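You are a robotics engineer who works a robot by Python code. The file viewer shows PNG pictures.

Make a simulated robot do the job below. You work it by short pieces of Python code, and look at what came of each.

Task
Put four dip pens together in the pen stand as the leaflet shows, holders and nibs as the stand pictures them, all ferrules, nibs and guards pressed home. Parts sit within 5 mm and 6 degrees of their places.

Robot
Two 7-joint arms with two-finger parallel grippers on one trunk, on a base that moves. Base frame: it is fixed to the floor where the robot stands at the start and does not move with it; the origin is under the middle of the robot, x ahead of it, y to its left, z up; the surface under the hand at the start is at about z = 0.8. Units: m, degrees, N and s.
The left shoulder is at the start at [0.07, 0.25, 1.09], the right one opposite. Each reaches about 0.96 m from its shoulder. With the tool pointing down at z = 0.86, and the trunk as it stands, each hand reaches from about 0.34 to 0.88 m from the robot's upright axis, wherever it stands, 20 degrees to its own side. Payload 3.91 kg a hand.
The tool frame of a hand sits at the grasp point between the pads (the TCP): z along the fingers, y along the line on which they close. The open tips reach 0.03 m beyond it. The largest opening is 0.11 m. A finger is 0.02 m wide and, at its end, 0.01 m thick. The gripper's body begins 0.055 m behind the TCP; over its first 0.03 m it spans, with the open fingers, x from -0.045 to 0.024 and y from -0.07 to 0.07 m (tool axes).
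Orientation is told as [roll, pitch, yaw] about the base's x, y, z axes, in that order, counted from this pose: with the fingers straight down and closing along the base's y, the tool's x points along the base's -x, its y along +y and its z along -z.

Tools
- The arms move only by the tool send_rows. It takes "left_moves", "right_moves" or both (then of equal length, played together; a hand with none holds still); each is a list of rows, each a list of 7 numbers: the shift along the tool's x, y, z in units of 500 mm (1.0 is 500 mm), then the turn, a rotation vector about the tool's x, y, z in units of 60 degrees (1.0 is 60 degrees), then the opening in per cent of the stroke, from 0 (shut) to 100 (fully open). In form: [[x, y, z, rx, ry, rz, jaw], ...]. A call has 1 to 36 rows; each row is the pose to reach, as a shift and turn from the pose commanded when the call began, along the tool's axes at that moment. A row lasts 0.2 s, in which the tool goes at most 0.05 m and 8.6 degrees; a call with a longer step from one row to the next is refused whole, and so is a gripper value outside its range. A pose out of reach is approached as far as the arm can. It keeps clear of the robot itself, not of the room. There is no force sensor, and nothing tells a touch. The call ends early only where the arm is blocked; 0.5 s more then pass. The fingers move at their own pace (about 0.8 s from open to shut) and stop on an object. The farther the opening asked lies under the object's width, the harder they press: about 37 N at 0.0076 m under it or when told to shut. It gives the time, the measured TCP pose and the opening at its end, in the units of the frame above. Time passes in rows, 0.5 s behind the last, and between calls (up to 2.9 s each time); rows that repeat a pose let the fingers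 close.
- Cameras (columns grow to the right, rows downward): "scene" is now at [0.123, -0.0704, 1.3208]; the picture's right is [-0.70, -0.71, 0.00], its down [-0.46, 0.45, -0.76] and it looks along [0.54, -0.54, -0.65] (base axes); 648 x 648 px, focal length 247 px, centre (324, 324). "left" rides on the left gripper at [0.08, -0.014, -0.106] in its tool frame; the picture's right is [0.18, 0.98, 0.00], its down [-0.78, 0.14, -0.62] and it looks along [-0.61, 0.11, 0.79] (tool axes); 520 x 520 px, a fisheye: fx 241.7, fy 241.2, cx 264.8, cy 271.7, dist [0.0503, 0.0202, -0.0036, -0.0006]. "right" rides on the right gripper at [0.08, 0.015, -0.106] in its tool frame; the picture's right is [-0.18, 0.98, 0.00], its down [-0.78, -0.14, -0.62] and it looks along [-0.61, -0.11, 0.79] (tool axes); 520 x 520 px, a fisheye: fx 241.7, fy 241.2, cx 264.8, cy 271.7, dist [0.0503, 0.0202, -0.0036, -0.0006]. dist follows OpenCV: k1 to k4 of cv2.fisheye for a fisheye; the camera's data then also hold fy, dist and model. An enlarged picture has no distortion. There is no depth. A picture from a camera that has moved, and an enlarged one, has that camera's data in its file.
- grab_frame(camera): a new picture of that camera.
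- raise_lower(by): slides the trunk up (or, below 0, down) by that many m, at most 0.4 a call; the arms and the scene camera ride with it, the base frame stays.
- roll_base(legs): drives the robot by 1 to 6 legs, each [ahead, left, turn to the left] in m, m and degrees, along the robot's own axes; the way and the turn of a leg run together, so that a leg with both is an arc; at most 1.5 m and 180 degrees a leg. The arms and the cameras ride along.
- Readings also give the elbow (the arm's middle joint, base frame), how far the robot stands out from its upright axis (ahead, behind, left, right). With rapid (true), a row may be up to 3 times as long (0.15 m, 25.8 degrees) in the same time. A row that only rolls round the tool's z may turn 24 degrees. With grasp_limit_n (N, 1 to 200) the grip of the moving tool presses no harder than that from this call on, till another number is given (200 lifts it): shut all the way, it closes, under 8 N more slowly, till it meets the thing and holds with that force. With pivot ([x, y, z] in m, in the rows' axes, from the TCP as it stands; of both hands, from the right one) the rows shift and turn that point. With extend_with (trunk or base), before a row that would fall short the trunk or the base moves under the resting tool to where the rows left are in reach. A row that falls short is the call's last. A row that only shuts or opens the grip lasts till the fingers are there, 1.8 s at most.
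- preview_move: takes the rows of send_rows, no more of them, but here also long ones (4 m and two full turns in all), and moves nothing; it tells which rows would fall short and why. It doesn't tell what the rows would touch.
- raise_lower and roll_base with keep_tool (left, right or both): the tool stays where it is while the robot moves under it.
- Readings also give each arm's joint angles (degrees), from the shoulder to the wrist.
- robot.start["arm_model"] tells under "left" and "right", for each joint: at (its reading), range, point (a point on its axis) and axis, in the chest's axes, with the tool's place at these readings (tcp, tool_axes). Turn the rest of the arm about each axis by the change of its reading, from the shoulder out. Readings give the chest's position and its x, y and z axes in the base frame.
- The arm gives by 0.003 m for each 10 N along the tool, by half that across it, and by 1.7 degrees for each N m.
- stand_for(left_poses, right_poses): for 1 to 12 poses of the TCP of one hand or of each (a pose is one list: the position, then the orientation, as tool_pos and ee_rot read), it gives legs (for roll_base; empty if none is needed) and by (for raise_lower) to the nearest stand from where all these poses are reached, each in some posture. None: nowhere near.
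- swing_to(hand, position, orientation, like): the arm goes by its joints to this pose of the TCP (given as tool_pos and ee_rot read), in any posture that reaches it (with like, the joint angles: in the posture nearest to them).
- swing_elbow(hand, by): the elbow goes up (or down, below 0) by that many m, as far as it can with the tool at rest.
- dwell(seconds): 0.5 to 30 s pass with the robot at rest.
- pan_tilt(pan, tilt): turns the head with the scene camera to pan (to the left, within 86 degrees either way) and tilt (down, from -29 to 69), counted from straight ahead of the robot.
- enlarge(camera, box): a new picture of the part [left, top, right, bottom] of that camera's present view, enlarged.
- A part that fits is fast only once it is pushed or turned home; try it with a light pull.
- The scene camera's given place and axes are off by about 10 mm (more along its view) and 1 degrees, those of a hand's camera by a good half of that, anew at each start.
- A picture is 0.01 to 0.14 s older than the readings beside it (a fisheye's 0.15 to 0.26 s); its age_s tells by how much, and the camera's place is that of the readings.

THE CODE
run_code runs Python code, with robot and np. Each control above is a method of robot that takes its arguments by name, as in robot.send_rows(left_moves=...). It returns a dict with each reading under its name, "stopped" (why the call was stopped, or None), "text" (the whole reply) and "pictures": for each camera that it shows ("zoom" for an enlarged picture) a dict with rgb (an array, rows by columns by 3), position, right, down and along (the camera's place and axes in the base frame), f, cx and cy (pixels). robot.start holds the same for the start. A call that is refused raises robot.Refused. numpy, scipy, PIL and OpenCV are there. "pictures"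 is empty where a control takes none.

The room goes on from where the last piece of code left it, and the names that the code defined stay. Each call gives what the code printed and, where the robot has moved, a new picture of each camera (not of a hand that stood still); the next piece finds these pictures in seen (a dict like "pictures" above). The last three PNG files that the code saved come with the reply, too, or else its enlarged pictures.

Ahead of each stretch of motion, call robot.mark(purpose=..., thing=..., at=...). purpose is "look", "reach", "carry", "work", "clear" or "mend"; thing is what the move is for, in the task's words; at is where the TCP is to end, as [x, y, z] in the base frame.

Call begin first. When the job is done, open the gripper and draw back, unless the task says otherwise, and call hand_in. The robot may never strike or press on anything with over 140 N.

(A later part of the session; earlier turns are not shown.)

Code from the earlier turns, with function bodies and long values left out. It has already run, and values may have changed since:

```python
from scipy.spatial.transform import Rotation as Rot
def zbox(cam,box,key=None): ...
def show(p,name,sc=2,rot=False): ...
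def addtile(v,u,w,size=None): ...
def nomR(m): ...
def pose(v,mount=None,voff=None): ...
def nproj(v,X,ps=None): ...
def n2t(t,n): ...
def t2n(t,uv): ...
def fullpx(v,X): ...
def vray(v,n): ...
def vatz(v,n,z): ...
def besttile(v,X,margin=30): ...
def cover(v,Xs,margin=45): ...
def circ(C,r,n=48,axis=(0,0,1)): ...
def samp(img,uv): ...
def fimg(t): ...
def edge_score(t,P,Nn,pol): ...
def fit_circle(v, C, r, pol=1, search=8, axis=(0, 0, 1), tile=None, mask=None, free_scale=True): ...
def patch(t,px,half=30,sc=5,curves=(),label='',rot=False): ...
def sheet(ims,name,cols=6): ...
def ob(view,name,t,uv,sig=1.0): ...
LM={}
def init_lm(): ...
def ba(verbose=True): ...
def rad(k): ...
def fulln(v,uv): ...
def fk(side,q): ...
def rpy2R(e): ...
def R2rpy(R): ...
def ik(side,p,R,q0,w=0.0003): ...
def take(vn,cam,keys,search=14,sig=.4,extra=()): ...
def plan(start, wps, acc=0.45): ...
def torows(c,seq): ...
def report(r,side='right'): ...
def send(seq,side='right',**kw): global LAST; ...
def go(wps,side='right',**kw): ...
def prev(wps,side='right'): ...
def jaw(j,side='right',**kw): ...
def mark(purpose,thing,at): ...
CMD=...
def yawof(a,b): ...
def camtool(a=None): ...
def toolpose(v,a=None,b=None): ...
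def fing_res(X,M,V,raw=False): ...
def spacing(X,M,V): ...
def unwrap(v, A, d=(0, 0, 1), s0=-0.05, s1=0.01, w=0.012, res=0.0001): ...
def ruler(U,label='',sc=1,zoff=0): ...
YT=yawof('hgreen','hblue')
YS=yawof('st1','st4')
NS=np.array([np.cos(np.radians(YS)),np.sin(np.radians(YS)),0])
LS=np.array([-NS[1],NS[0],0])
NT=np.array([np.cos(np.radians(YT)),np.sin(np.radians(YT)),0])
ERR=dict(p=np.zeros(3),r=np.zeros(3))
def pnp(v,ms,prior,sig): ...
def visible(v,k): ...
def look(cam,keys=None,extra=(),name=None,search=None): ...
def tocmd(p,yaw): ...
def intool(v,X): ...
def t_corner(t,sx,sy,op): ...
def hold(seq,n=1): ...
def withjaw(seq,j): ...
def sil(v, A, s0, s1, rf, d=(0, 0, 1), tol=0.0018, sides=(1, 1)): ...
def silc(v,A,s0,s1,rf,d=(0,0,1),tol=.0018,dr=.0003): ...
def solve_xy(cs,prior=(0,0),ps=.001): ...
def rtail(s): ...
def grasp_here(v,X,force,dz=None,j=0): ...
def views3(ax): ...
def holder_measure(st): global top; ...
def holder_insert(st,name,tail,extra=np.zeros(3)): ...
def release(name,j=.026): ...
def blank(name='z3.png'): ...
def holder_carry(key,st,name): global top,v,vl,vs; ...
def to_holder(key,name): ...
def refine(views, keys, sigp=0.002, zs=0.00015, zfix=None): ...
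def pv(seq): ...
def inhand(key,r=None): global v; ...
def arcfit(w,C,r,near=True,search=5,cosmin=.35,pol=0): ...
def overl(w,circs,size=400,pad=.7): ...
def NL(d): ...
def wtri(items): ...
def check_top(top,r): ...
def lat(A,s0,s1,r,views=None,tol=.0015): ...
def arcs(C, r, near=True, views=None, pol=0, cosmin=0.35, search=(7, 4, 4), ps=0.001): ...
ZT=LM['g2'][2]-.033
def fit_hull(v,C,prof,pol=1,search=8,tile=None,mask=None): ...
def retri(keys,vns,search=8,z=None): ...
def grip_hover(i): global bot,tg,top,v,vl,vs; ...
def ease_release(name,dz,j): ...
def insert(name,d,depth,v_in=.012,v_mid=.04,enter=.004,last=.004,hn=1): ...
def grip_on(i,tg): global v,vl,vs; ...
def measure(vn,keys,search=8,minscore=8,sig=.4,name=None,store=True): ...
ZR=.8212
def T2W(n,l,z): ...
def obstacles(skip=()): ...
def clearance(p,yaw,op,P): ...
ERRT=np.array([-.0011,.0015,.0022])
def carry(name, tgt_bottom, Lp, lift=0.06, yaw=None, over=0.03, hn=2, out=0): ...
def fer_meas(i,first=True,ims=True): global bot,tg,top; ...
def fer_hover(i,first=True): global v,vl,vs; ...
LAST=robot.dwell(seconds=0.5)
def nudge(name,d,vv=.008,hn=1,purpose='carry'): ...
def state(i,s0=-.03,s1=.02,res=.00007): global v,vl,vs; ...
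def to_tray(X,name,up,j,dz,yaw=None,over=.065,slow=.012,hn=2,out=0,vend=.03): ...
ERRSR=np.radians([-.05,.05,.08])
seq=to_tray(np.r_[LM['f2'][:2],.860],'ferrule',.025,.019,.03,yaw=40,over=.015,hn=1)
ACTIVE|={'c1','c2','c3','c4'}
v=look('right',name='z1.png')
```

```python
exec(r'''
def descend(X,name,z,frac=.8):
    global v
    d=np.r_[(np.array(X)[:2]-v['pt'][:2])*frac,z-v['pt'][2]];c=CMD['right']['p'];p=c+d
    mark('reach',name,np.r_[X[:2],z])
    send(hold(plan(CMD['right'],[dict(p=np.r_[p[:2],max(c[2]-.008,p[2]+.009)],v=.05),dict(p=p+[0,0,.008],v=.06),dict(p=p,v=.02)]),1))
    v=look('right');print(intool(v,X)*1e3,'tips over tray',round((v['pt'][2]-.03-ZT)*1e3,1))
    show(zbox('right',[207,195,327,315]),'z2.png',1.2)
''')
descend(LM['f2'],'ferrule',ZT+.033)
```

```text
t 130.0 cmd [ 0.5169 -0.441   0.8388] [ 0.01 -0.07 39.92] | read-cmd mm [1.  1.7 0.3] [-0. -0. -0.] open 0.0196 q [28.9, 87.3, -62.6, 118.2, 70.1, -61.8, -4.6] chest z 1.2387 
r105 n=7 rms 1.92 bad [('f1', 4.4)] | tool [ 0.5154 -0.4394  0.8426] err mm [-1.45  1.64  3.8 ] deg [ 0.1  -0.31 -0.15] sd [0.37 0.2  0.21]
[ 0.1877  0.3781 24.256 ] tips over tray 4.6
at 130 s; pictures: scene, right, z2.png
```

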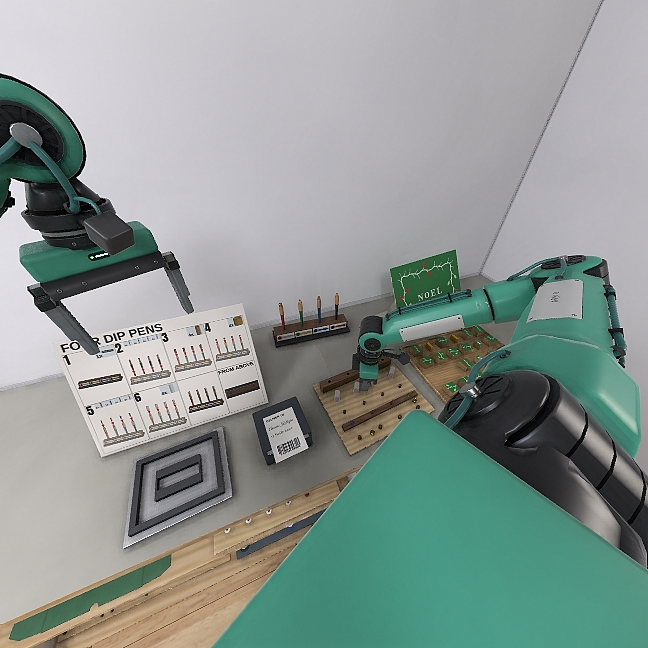

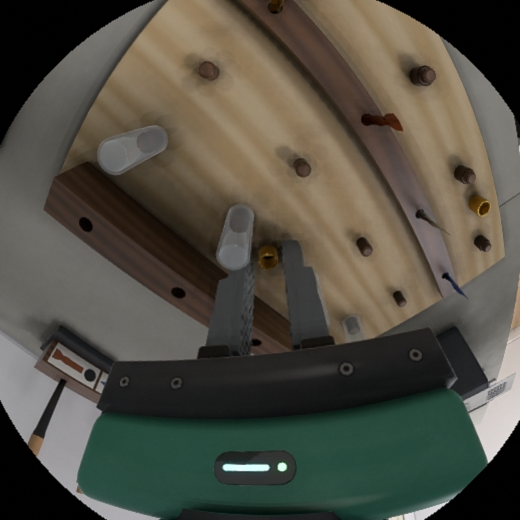

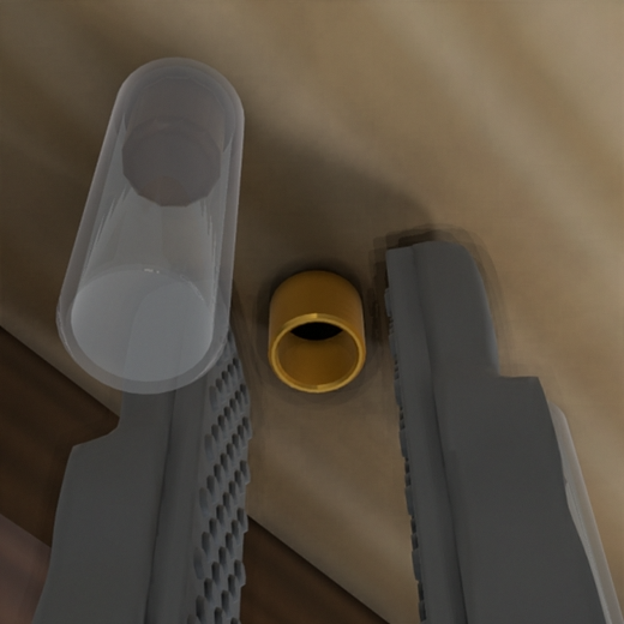

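```python
ACTIVE.discard('f1')
jaw(0,grasp_limit_n=25)
v=inhand('f2')
ERRS=np.array([-.0004,.0011,.0024]);ERRSR=np.radians([-.05,.08,.05])
carry('ferrule',LM['h2']+[0,0,.003],.010,lift=.07)
fer_hover(2)
```

```text
t 131.3 cmd [ 0.5169 -0.441   0.8388] [ 0.01 -0.07 39.92] | read-cmd mm [1.4 1.5 0.6] [-0. -0. -0.] open 0.0109 q [28.9, 87.3, -62.6, 118.1, 70.1, -61.9, -4.6] chest z 1.2388 
r106 n=5 rms 0.28 bad [] | tool [ 0.5158 -0.4395  0.841 ] err mm [-1.04  1.52  2.24] deg [ 0.08 -0.24 -0.15] sd [0.32 0.21 0.26]
moved mm [ 1.41 -0.29  0.  ] in hand [-0.51 -0.4  22.71] r 4.91 res 1.31
25 every row is in reach
t 136.4 cmd [ 0.8367 -0.4617  0.9952] [  0.08  -0.05 -27.68] | read-cmd mm [-0.6  2.3  1.1] [-0.1  0.   0.1] open 0.0109 q [65.9, 49.1, -53.3, 65.7, 68.1, -99.1, 37.3] chest z 1.2392 
r107 n=7 rms 1.02 bad [] | tool [ 0.8358 -0.4609  0.9974] err mm [-0.97  0.8   2.23] deg [-0.02  0.05  0.01] sd [0.15 0.15 0.08]
s108 n=18 rms 0.49 bad []
l109 n=9 rms 0.70 bad []
predicted [-0.35 -0.51  2.83]
   arc r6.0 shift NLz [-0.32  0.24  0.64] chi 5.7
    s108 c 0.07 dr -0.11 sc 65    l109 c -0.18 dr 0.61 sc 26 -> NL [ 0.29 -0.07]
    r107 c 0.14 dr -0.02 sc 38 -> NL [-0.02 -0.13]
bottom-target [-0.67 -0.27  3.46]
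at 136 s; pictures: scene, right, z1.png
```

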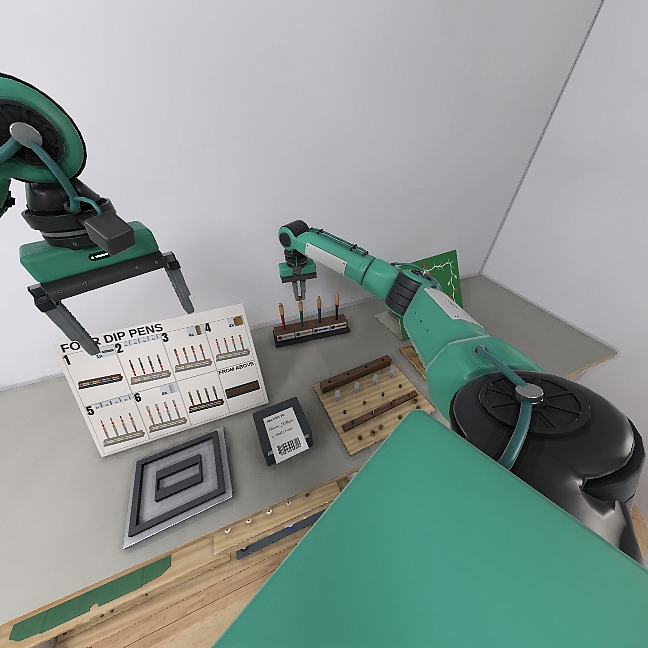

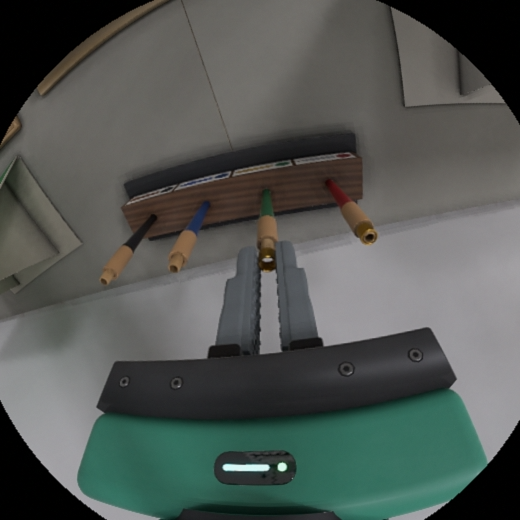

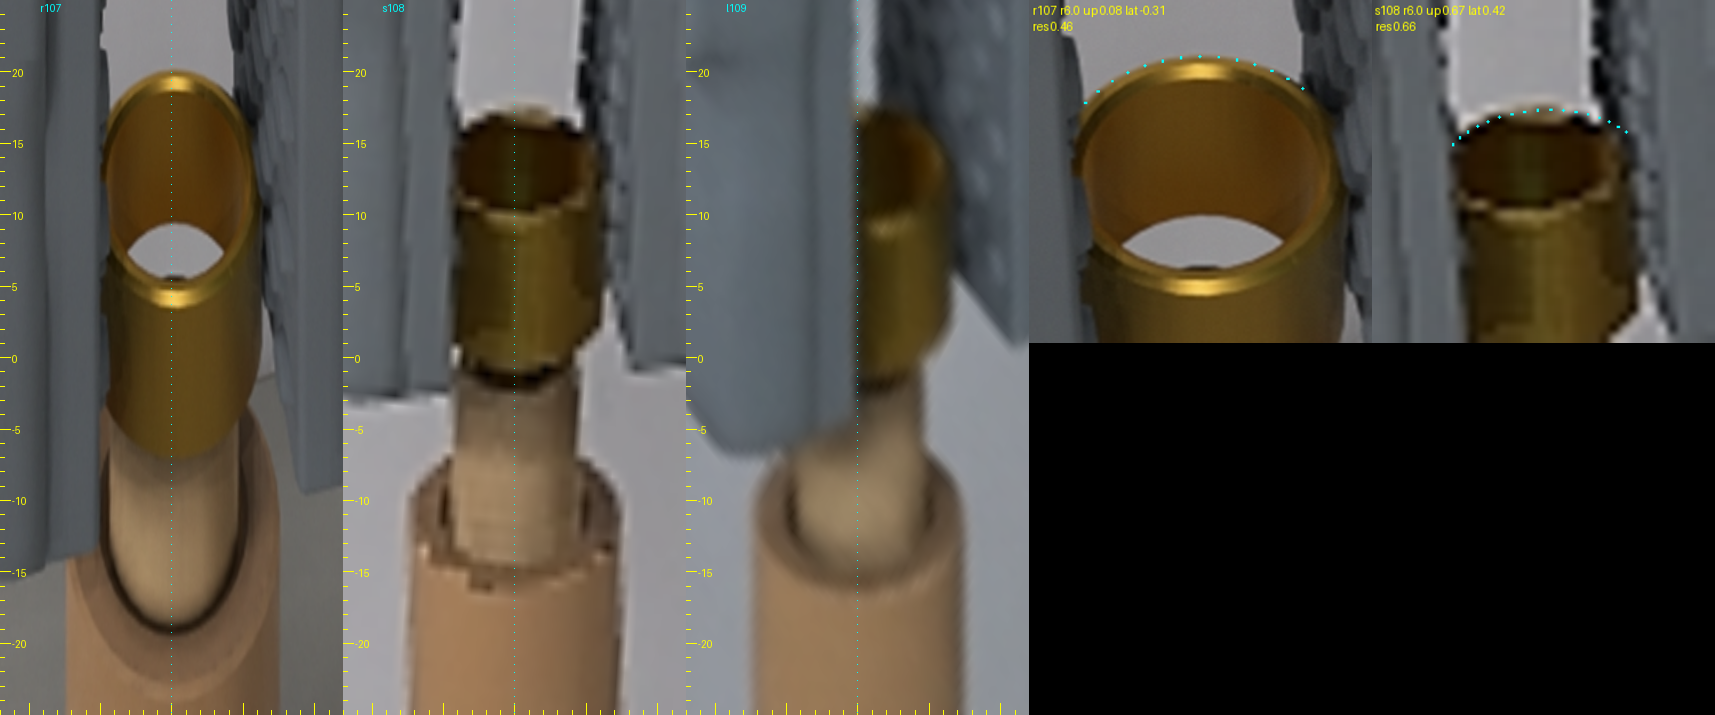

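```python
insert('ferrule',.0005*NS+.00005*LS-[0,0,.0031],.0112,v_in=.008,v_mid=.012,hn=1)
state(2)
```

```text
t 138.3 cmd [ 0.8372 -0.4619  0.9809] [  0.08  -0.05 -27.68] | read-cmd mm [-0.6  1.2  1.8] [-0.1  0.  -0. ] open 0.0109 q [64.9, 48.8, -53.3, 64.9, 67.7, -97.8, 37.0] chest z 1.2392 
r110 n=7 rms 1.01 bad [] | tool [ 0.8368 -0.4607  0.9848] err mm [-0.42  1.19  3.94] deg [-0.05  0.03  0.02] sd [0.15 0.15 0.08]
s111 n=18 rms 0.56 bad []
l112 n=9 rms 0.62 bad []
held top (if not slipped) [0.19 0.35 0.87]
at 138 s; pictures: scene, right, z1.png
```

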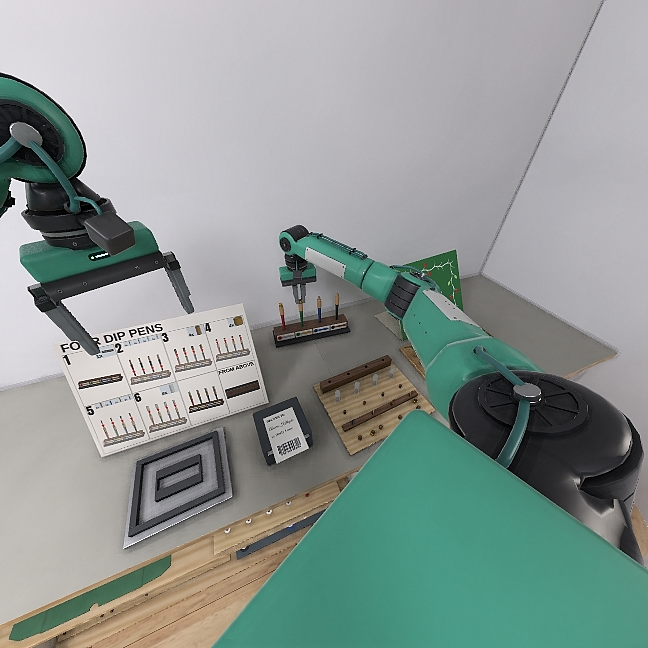

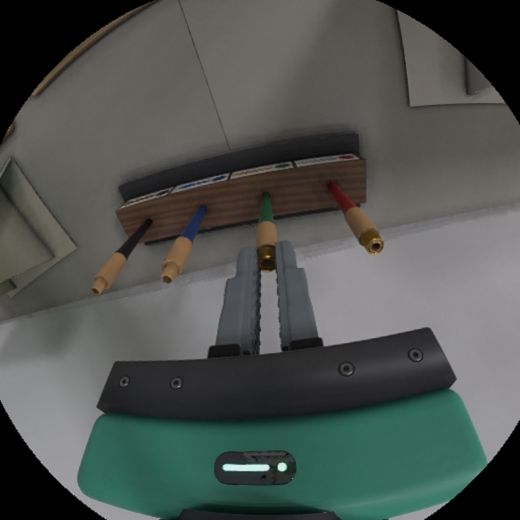

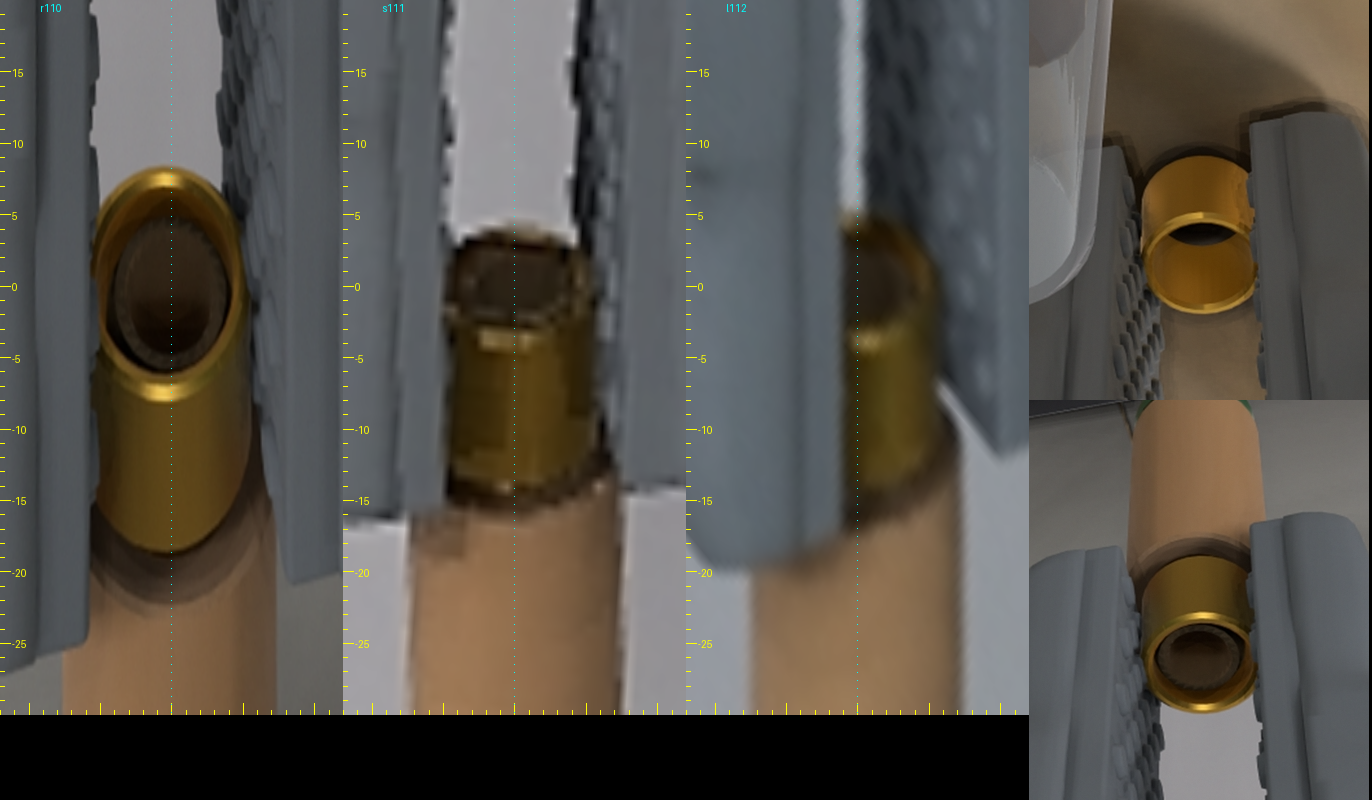

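```python
exec(r'''
def press_pull(name,down,up,lat=np.zeros(3)):
    c=CMD['right']['p']+lat;mark('work',name,c+ERR['p']-[0,0,down])
    s1=hold(plan(CMD['right'],[dict(p=c-[0,0,down],v=.012)]),2)
    s2=hold(plan(s1[-1],[dict(p=c+[0,0,up],v=.02)]),1)
    send(s1+s2)
''')
press_pull('ferrule',.0068,.0035)
state(2,s0=-.06,s1=.02,res=.0001)
```

```text
t 140.5 cmd [ 0.8372 -0.4619  0.9844] [  0.08  -0.05 -27.68] | read-cmd mm [-0.1  2.4  1.1] [-0.1  0.  -0. ] open 0.0109 q [65.8, 49.2, -54.8, 65.2, 68.7, -97.5, 37.3] chest z 1.239 
r113 n=7 rms 0.98 bad [] | tool [ 0.8357 -0.4602  0.9866] err mm [-1.48  1.68  2.2 ] deg [-0.1  -0.02  0.03] sd [0.15 0.15 0.08]
s114 n=18 rms 0.45 bad []
l115 n=9 rms 0.62 bad []
held top (if not slipped) [-0.95  0.29  2.64]
at 141 s; pictures: scene, right, z1.png
```

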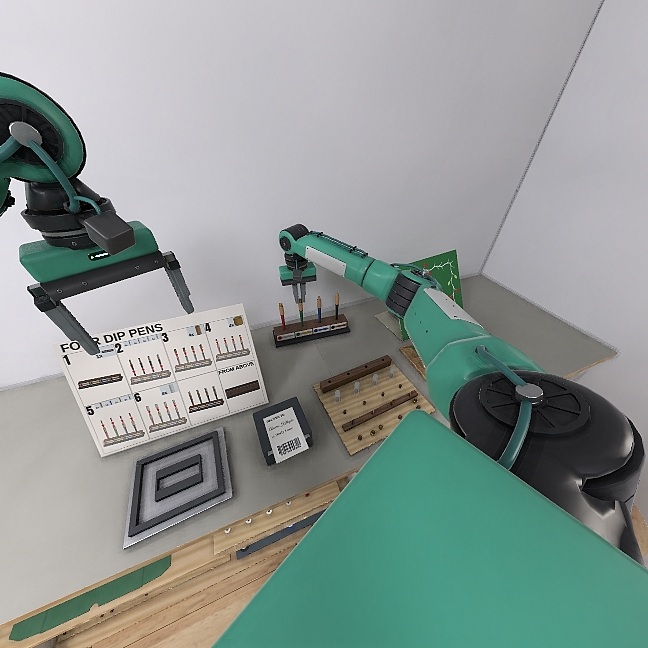

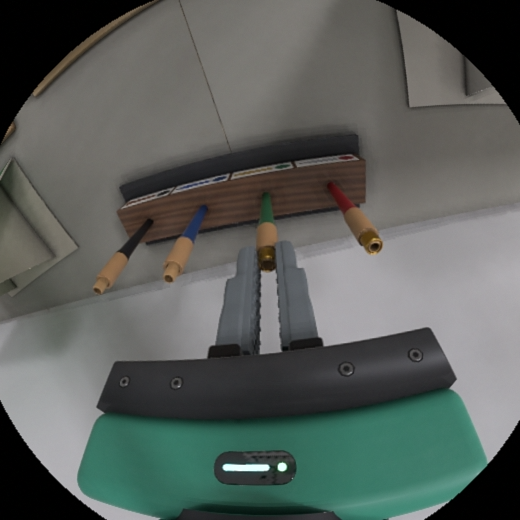

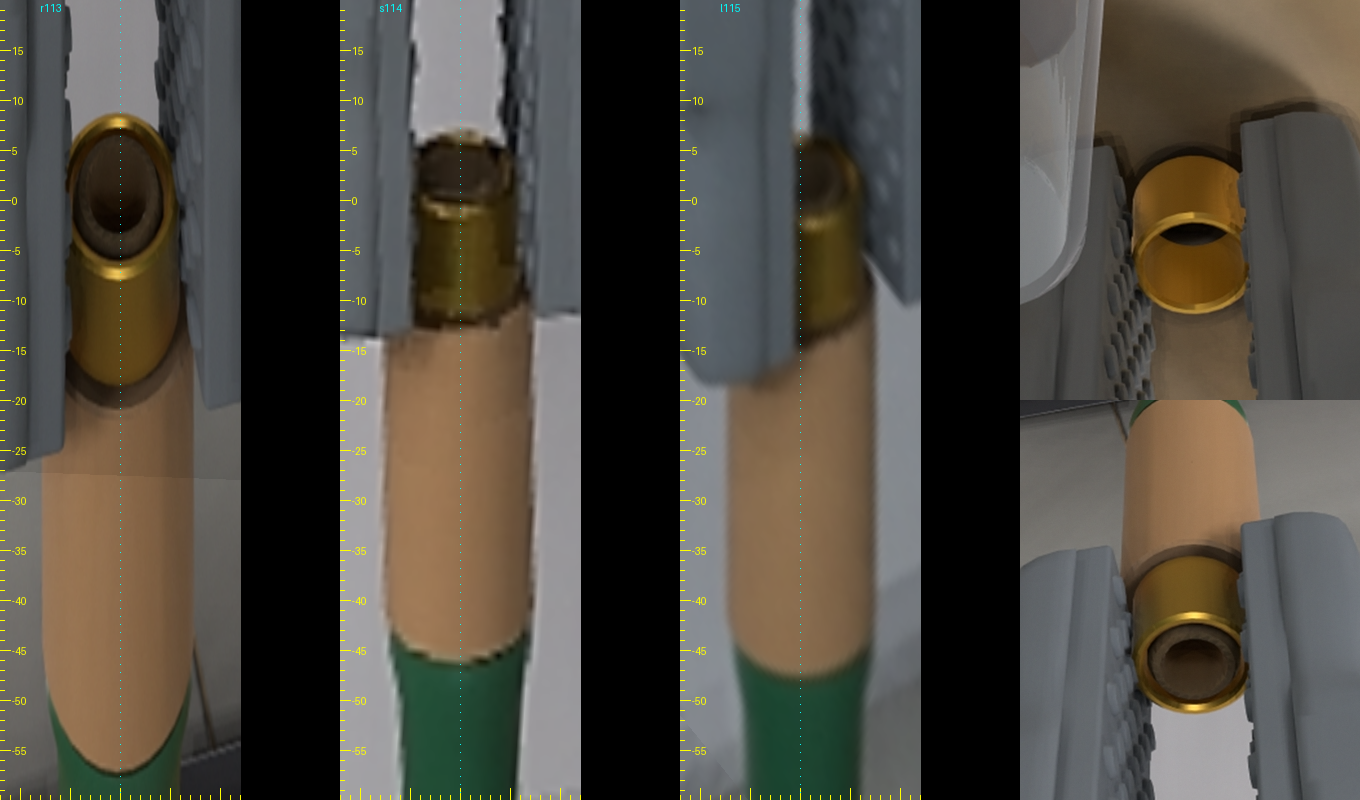

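```python
ease_release('ferrule',.0042,.020)
ACTIVE.add('h2')
exec(r'''
def seqclear(seq,skip,err):
    P=obstacles(skip);best=(1,0);S=[CMD['right']]+seq
    for a,b in zip(S[:-1],S[1:]):
        for u in np.linspace(0,1,6):
            p=a['p']*(1-u)+b['p']*u+err
            if p[2]>.91:continue
            c=clearance(p,R2rpy(a['R'])[2]*(1-u)+R2rpy(b['R'])[2]*u,a['j']*(1-u)+b['j']*u,P)
            if c<best[0]:best=(c,p)
    print('least clearance',round(best[0]*1e3,1),best[1]);return best[0]
''')
ERRT=np.array([-.0012,.0016,.0022])
seq=to_tray(LM['f1'],'ferrule',.025,.022,ZT+.033-LM['f1'][2],yaw=-70,over=.045,slow=.02,out=.025)
pv(seq);seqclear(seq,['f1','f2','f3'],ERRT)
```

```text
t 141.6 cmd [ 0.8372 -0.4619  0.9802] [  0.08  -0.05 -27.68] | read-cmd mm [-0.4  1.9  2.3] [-0.1  0.   0.1] open 0.0202 q [65.4, 49.2, -54.8, 65.1, 68.7, -97.1, 37.3] chest z 1.239 
21 every row is in reach
least clearance 9.9 [ 0.4065 -0.3368  0.8506]
at 142 s; pictures: scene, right
```

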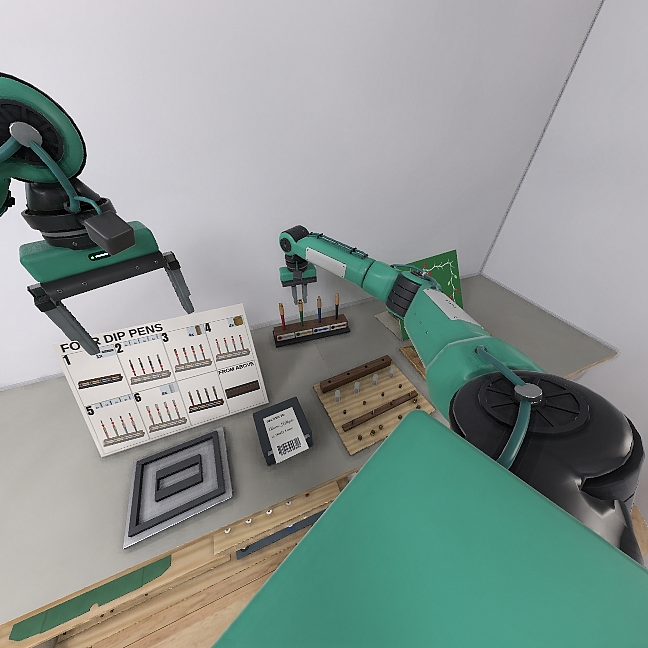

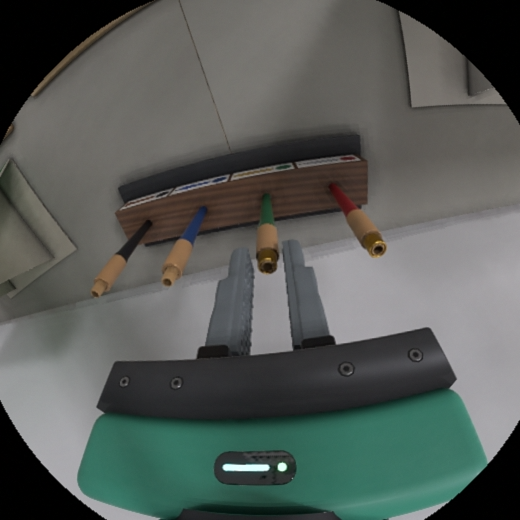

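```python
send(seq);print(LAST['right_elbow'])
ACTIVE.add('f1')
v=look('right',name='z1.png');print(intool(v,LM['f1'])*1e3,'tips over tray',round((v['pt'][2]-.03-ZT)*1e3,1))
show(zbox('right',[207,195,327,315]),'z2.png',1.2)
```

```text
t 145.9 cmd [ 0.4077 -0.3384  0.8388] [  0.09   0.02 -70.05] | read-cmd mm [-0.   2.3  0.6] [-0.1  0.2  0.1] open 0.0213 q [17.6, 87.6, -64.7, 138.5, 49.9, -62.9, 130.3] chest z 1.2417 
[0.231, -0.6091, 1.2079]
r116 n=3 rms 0.25 bad [] | tool [ 0.4065 -0.3363  0.8402] err mm [-1.29  2.09  1.39] deg [0.03 0.02 0.04] sd [0.36 0.34 0.38]
[-0.5092 -0.1191 21.9235] tips over tray 2.2
at 146 s; pictures: scene, right, z1.png, z2.png
```

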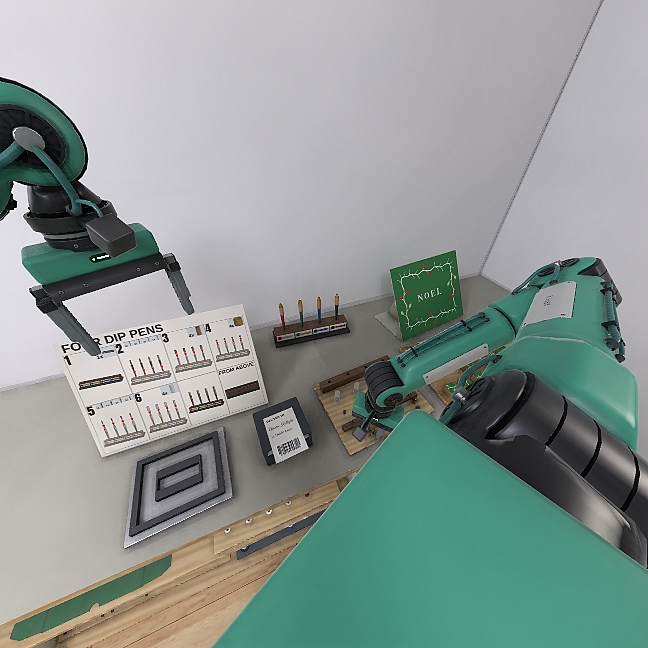

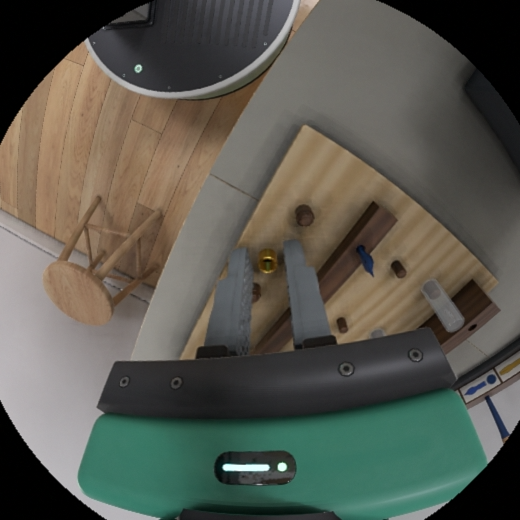

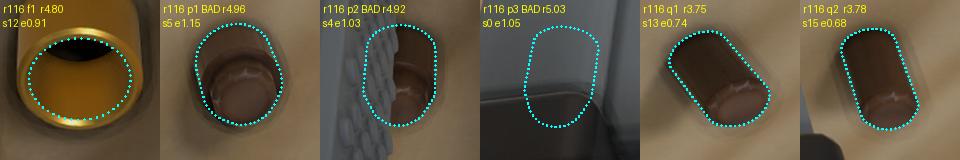

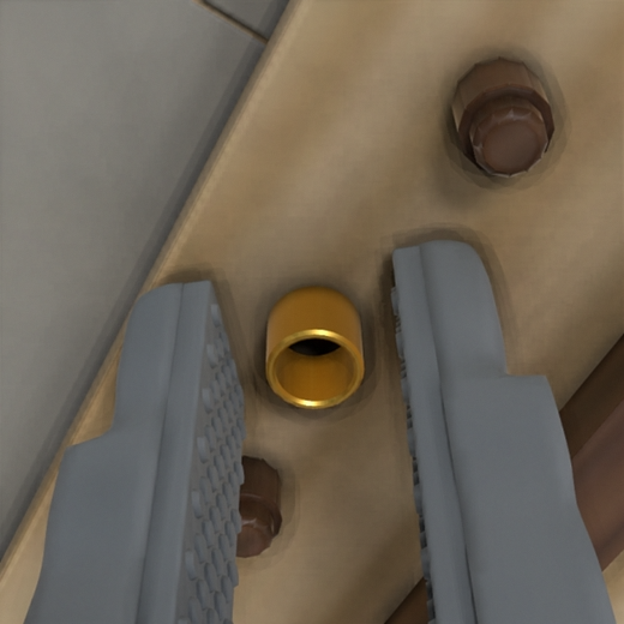

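```python
jaw(0,grasp_limit_n=25)
v=inhand('f1')
ERRS=np.array([-.0005,.0009,.0022])
carry('ferrule',LM['h3']+[0,0,.003],.010,lift=.06,out=.008)
fer_hover(3)
```

```text
t 146.7 cmd [ 0.4077 -0.3384  0.8388] [  0.09   0.02 -70.05] | read-cmd mm [0.3 2.  0.7] [-0.1  0.1  0.1] open 0.0109 q [17.6, 87.6, -64.7, 138.5, 49.7, -62.9, 130.4] chest z 1.2417 
r117 n=2 rms 0.05 bad [] | tool [ 0.4067 -0.3366  0.8406] err mm [-1.04  1.72  1.75] deg [-0.   -0.01  0.03] sd [0.53 0.42 0.51]
moved mm [ 0.73 -0.51  0.  ] in hand [-0.79  0.28 22.28] r 4.98 res 1.28
24 every row is in reach
t 151.6 cmd [ 0.8045 -0.5221  0.995 ] [  0.08  -0.05 -27.68] | read-cmd mm [0.9 1.6 0.6] [ 0.1  0.  -0. ] open 0.0108 q [62.5, 55.1, -50.1, 66.6, 69.1, -98.4, 32.3] chest z 1.2407 
r118 n=7 rms 0.94 bad [] | tool [ 0.8034 -0.521   0.9974] err mm [-1.09  1.07  2.38] deg [ 0.11 -0.03 -0.2 ] sd [0.15 0.16 0.09]
s119 n=17 rms 0.52 bad []
l120 n=8 rms 0.56 bad []
predicted [-0.59 -0.02  3.19]
   arc r6.0 shift NLz [ 0.11 -0.36 -0.16] chi 2.3
    s119 c -0.02 dr -0.06 sc 109    l120 c -0.07 dr 0.27 sc 31 -> NL [0.08 0.01]
    r118 c 0.07 dr -0.02 sc 31 -> NL [-0.01 -0.06]
bottom-target [-0.48 -0.38  3.03]
at 152 s; pictures: scene, right, z1.png
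```

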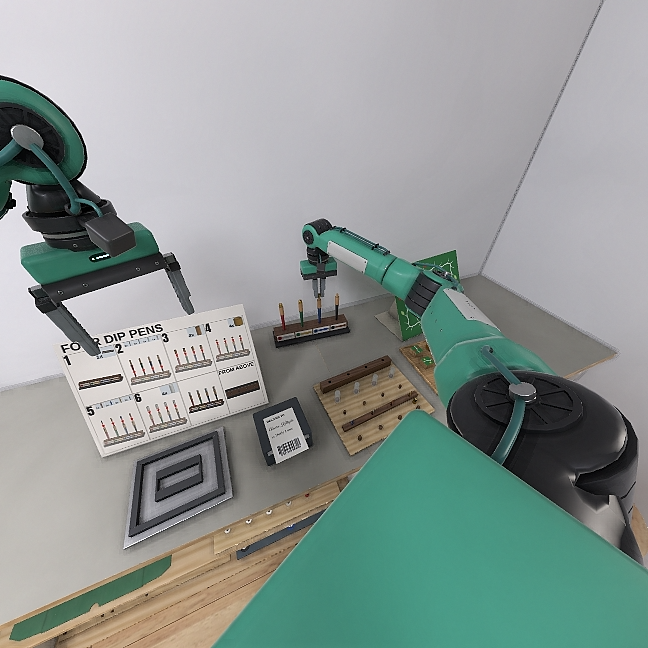

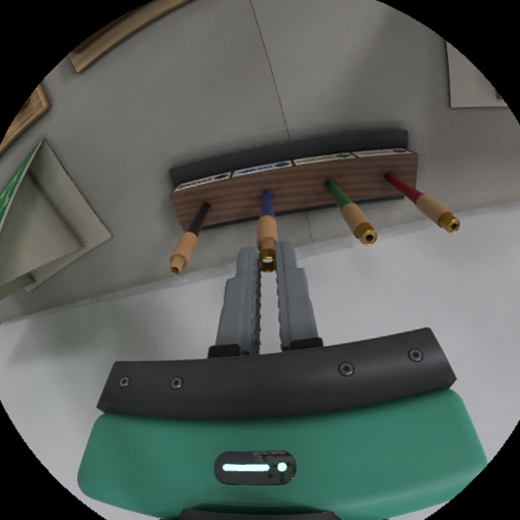

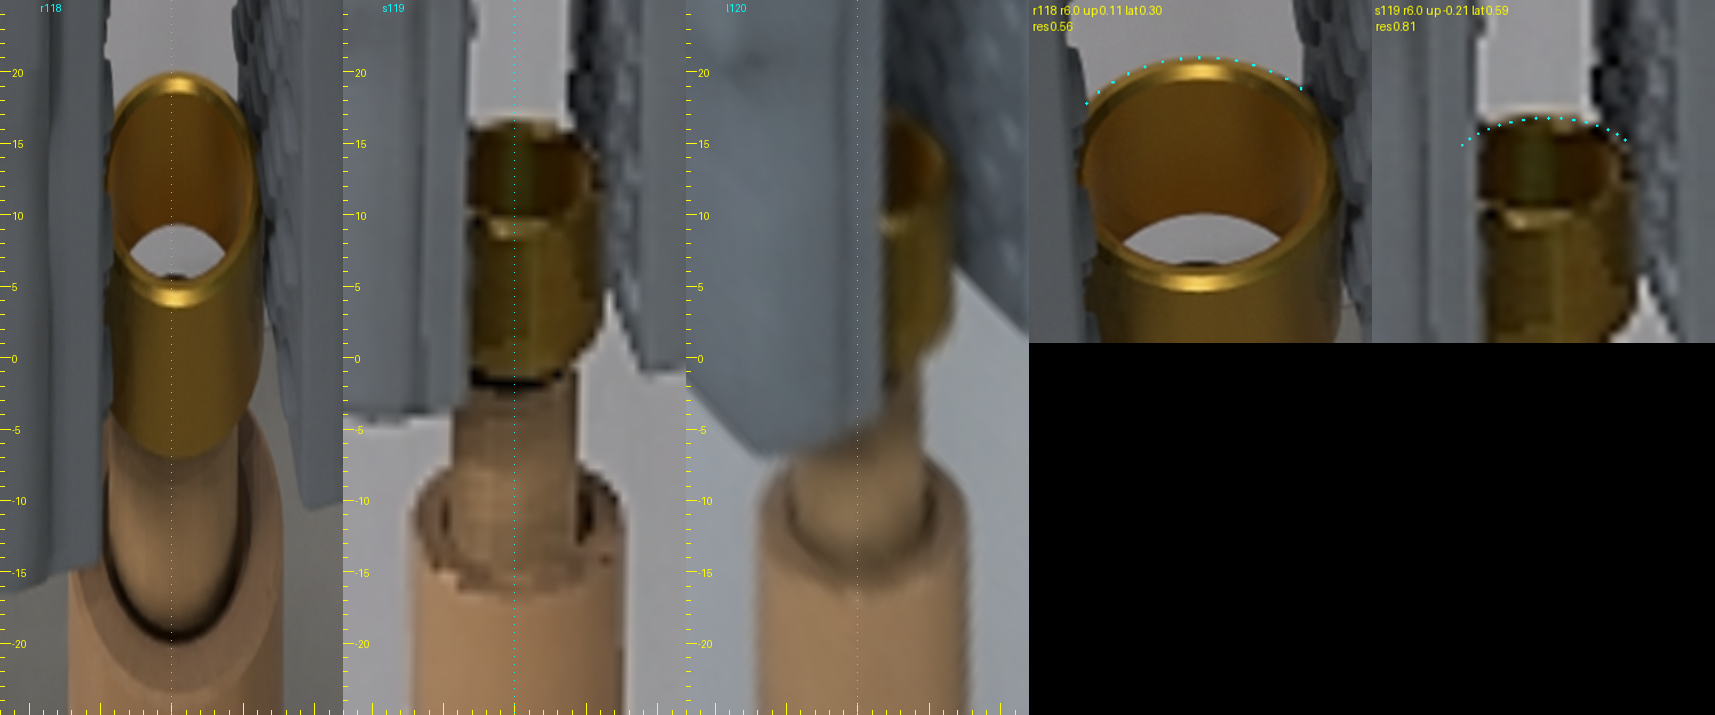

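```python
insert('ferrule',.00025*NS+.00025*LS-[0,0,.003],.0115,v_in=.008,v_mid=.012,hn=1)
state(3)
```

```text
t 153.6 cmd [ 0.8048 -0.522   0.9805] [  0.08  -0.05 -27.68] | read-cmd mm [-0.6  1.1  3.1] [ 0.1 -0.1 -0. ] open 0.0108 q [61.3, 54.9, -50.1, 66.3, 68.9, -97.0, 32.1] chest z 1.2408 
r121 n=7 rms 1.58 bad [] | tool [ 0.8035 -0.5217  0.9827] err mm [-1.35  0.23  2.2 ] deg [ 0.12 -0.07 -0.16] sd [0.15 0.19 0.09]
s122 n=17 rms 0.49 bad []
l123 n=8 rms 0.50 bad []
held top (if not slipped) [-0.07 -1.   -1.65]
at 154 s; pictures: scene, right, z1.png
```

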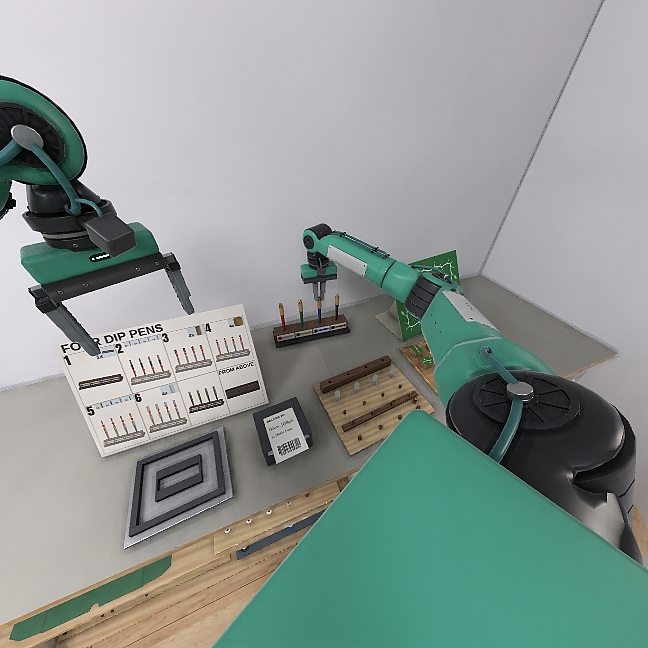

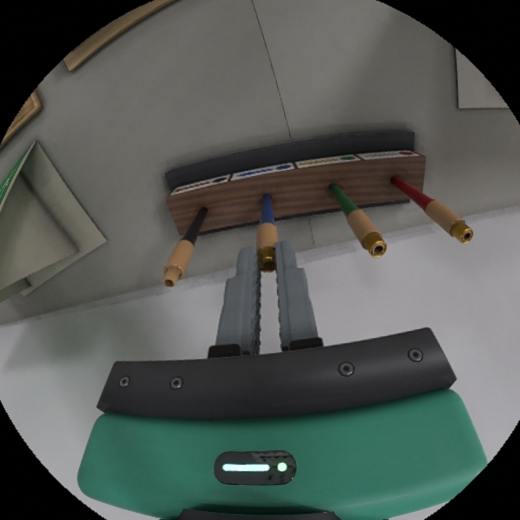

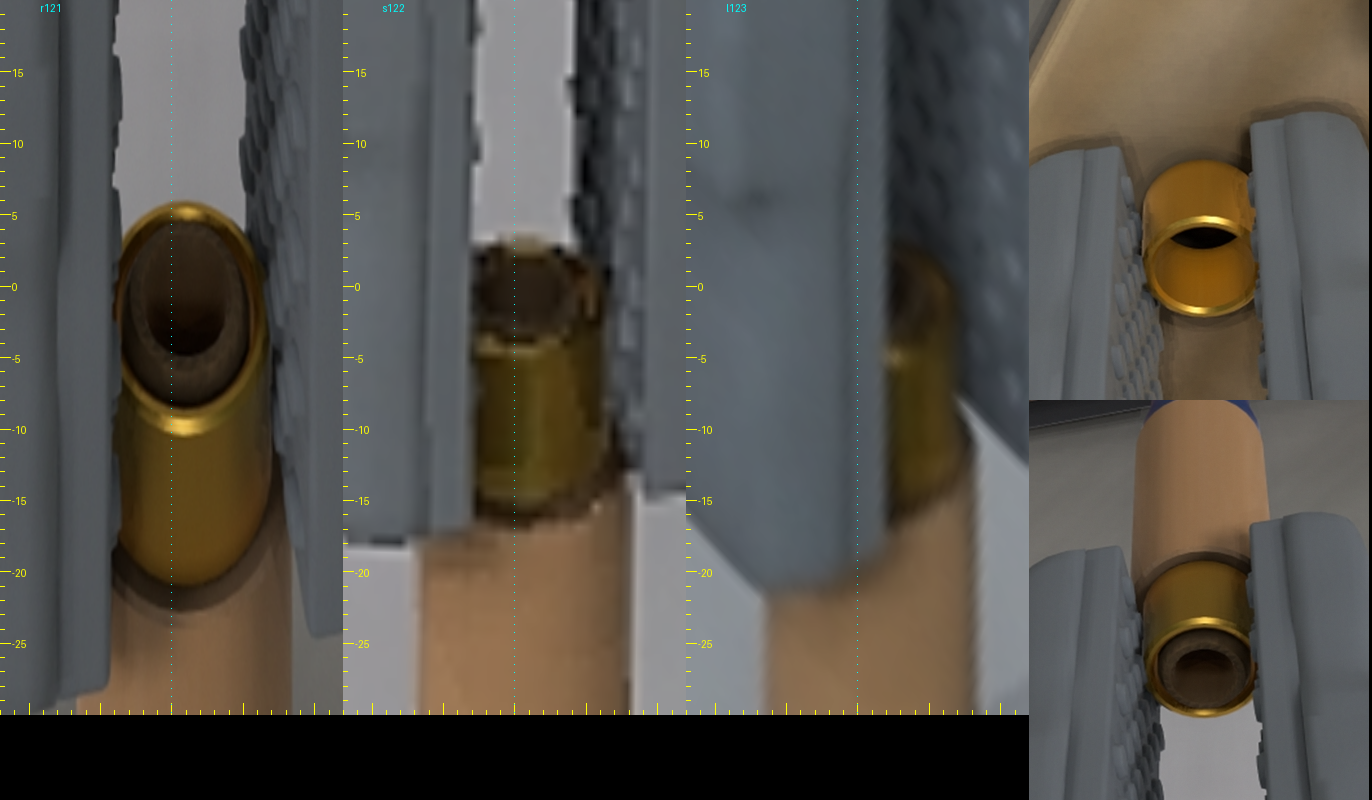

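```python
press_pull('ferrule',.0055,.004,lat=.0005*LS)
state(3,s0=-.06,s1=.02,res=.0001)
```

```text
t 155.6 cmd [ 0.8051 -0.5215  0.9845] [  0.08  -0.05 -27.68] | read-cmd mm [-1.7  1.8  1.6] [ 0.1 -0.1 -0.1] open 0.0108 q [61.5, 55.1, -49.8, 66.6, 68.9, -97.5, 32.3] chest z 1.2406 
r124 n=7 rms 1.28 bad [] | tool [ 0.8038 -0.5211  0.9855] err mm [-1.25  0.37  1.03] deg [ 0.08 -0.04 -0.2 ] sd [0.14 0.18 0.08]
s125 n=17 rms 0.45 bad []
l126 n=8 rms 0.50 bad []
held top (if not slipped) [-0.05 -0.34  1.18]
at 156 s; pictures: scene, right, z1.png
```

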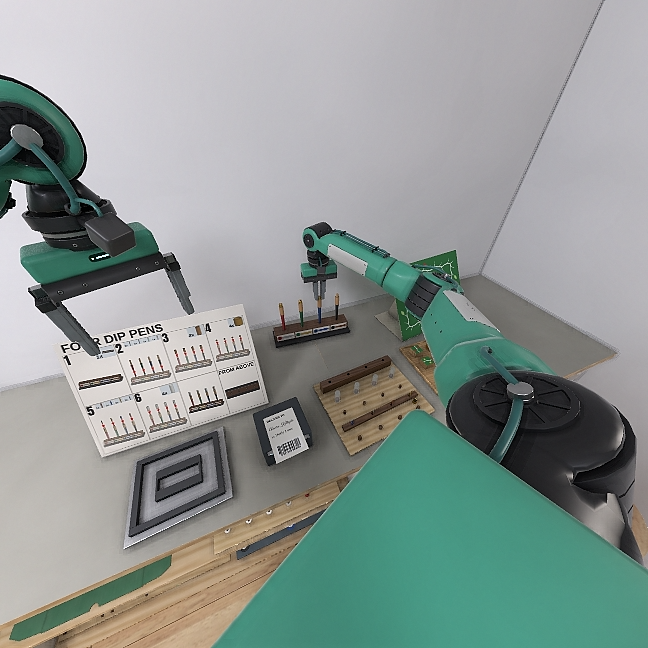

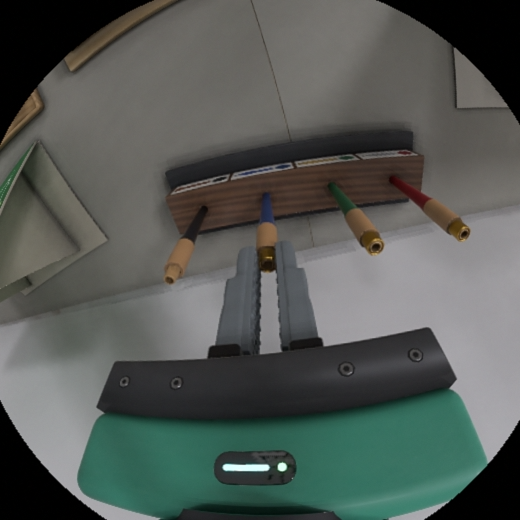

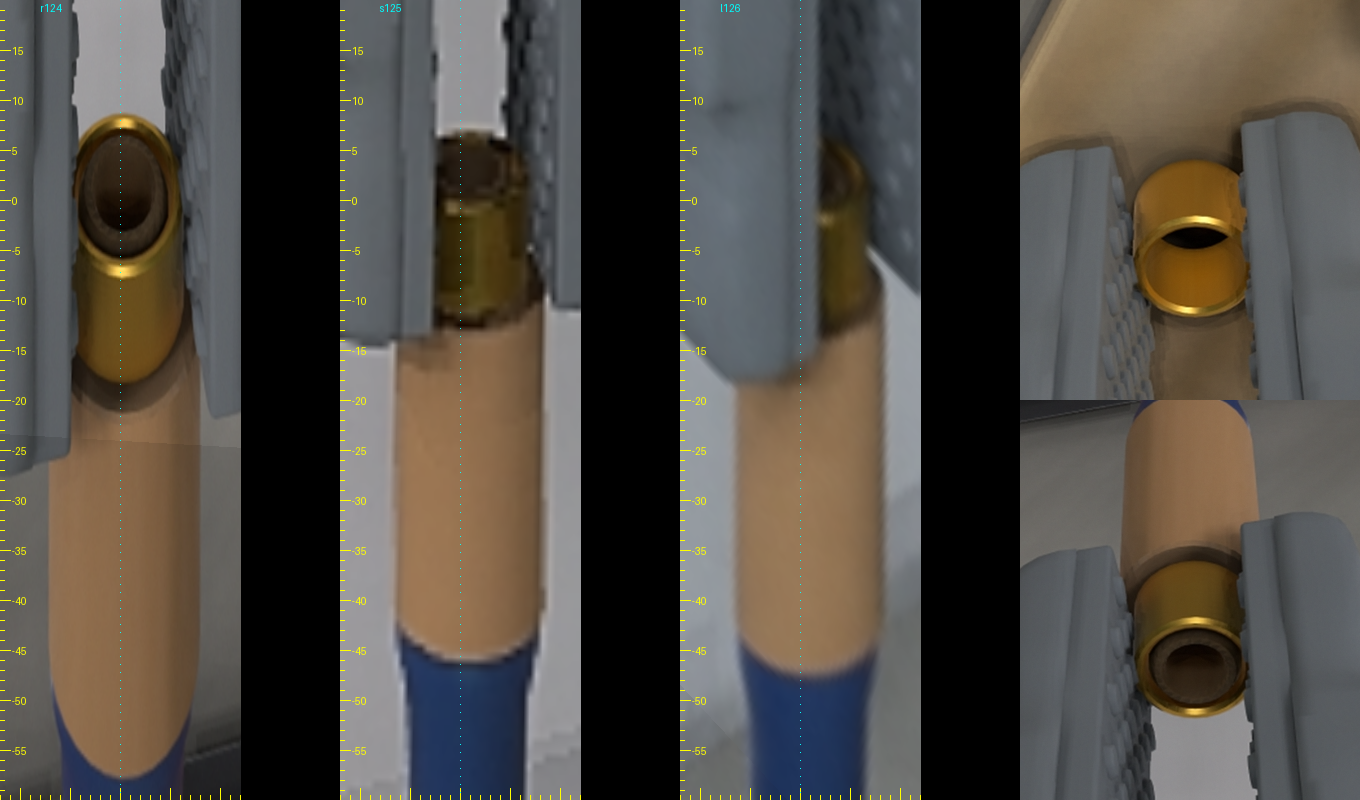

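```python
ease_release('ferrule',.004,.020)
ACTIVE.add('h3')
F4=LM['f4']-.0035*NT
seq=to_tray(np.r_[F4[:2],.8255],'ferrule',.025,.020,.03,yaw=YT,over=.045,slow=.012)
assert pv(seq) and seqclear(seq,['f1','f2','f3','f4'],ERRT)>.003
send(seq)
v=look('right',name='z1.png');print(intool(v,LM['f4'])*1e3)
t=zbox('right',[187,165,347,325]);
cur=[n2t(t,nproj(v,np.array([T2W(n,l,z) for l in np.arange(-.223,-.16,.001)]))) for n,z in ((-.0505,ZR),(-.0505,ZT),(-.0345,ZR))]
patch(t,(260,260),260,2,cur).save('z2.png')
```

```text
t 156.7 cmd [ 0.8051 -0.5215  0.9805] [  0.08  -0.05 -27.68] | read-cmd mm [0.5 1.2 2.4] [ 0.1  0.  -0. ] open 0.0199 q [61.3, 54.8, -49.9, 66.3, 68.7, -97.2, 32.2] chest z 1.2407 
20 every row is in reach
least clearance 4.9 [ 0.3758 -0.4993  0.8555]
t 160.8 cmd [ 0.377  -0.5009  0.8533] [  0.07  -0.06 -18.21] | read-cmd mm [-0.2  0.6  0.2] [ 0.  -0.2 -0.2] open 0.0199 q [28.3, 108.6, -81.2, 126.8, 68.8, -39.3, 48.5] chest z 1.238 
r127 n=7 rms 0.55 bad [] | tool [ 0.376  -0.4997  0.8553] err mm [-0.95  1.24  2.01] deg [ 0.08 -0.26 -0.19] sd [0.21 0.24 0.25]
[-2.9639  0.131  37.0498]
at 161 s; pictures: scene, right, z1.png, z2.png
```

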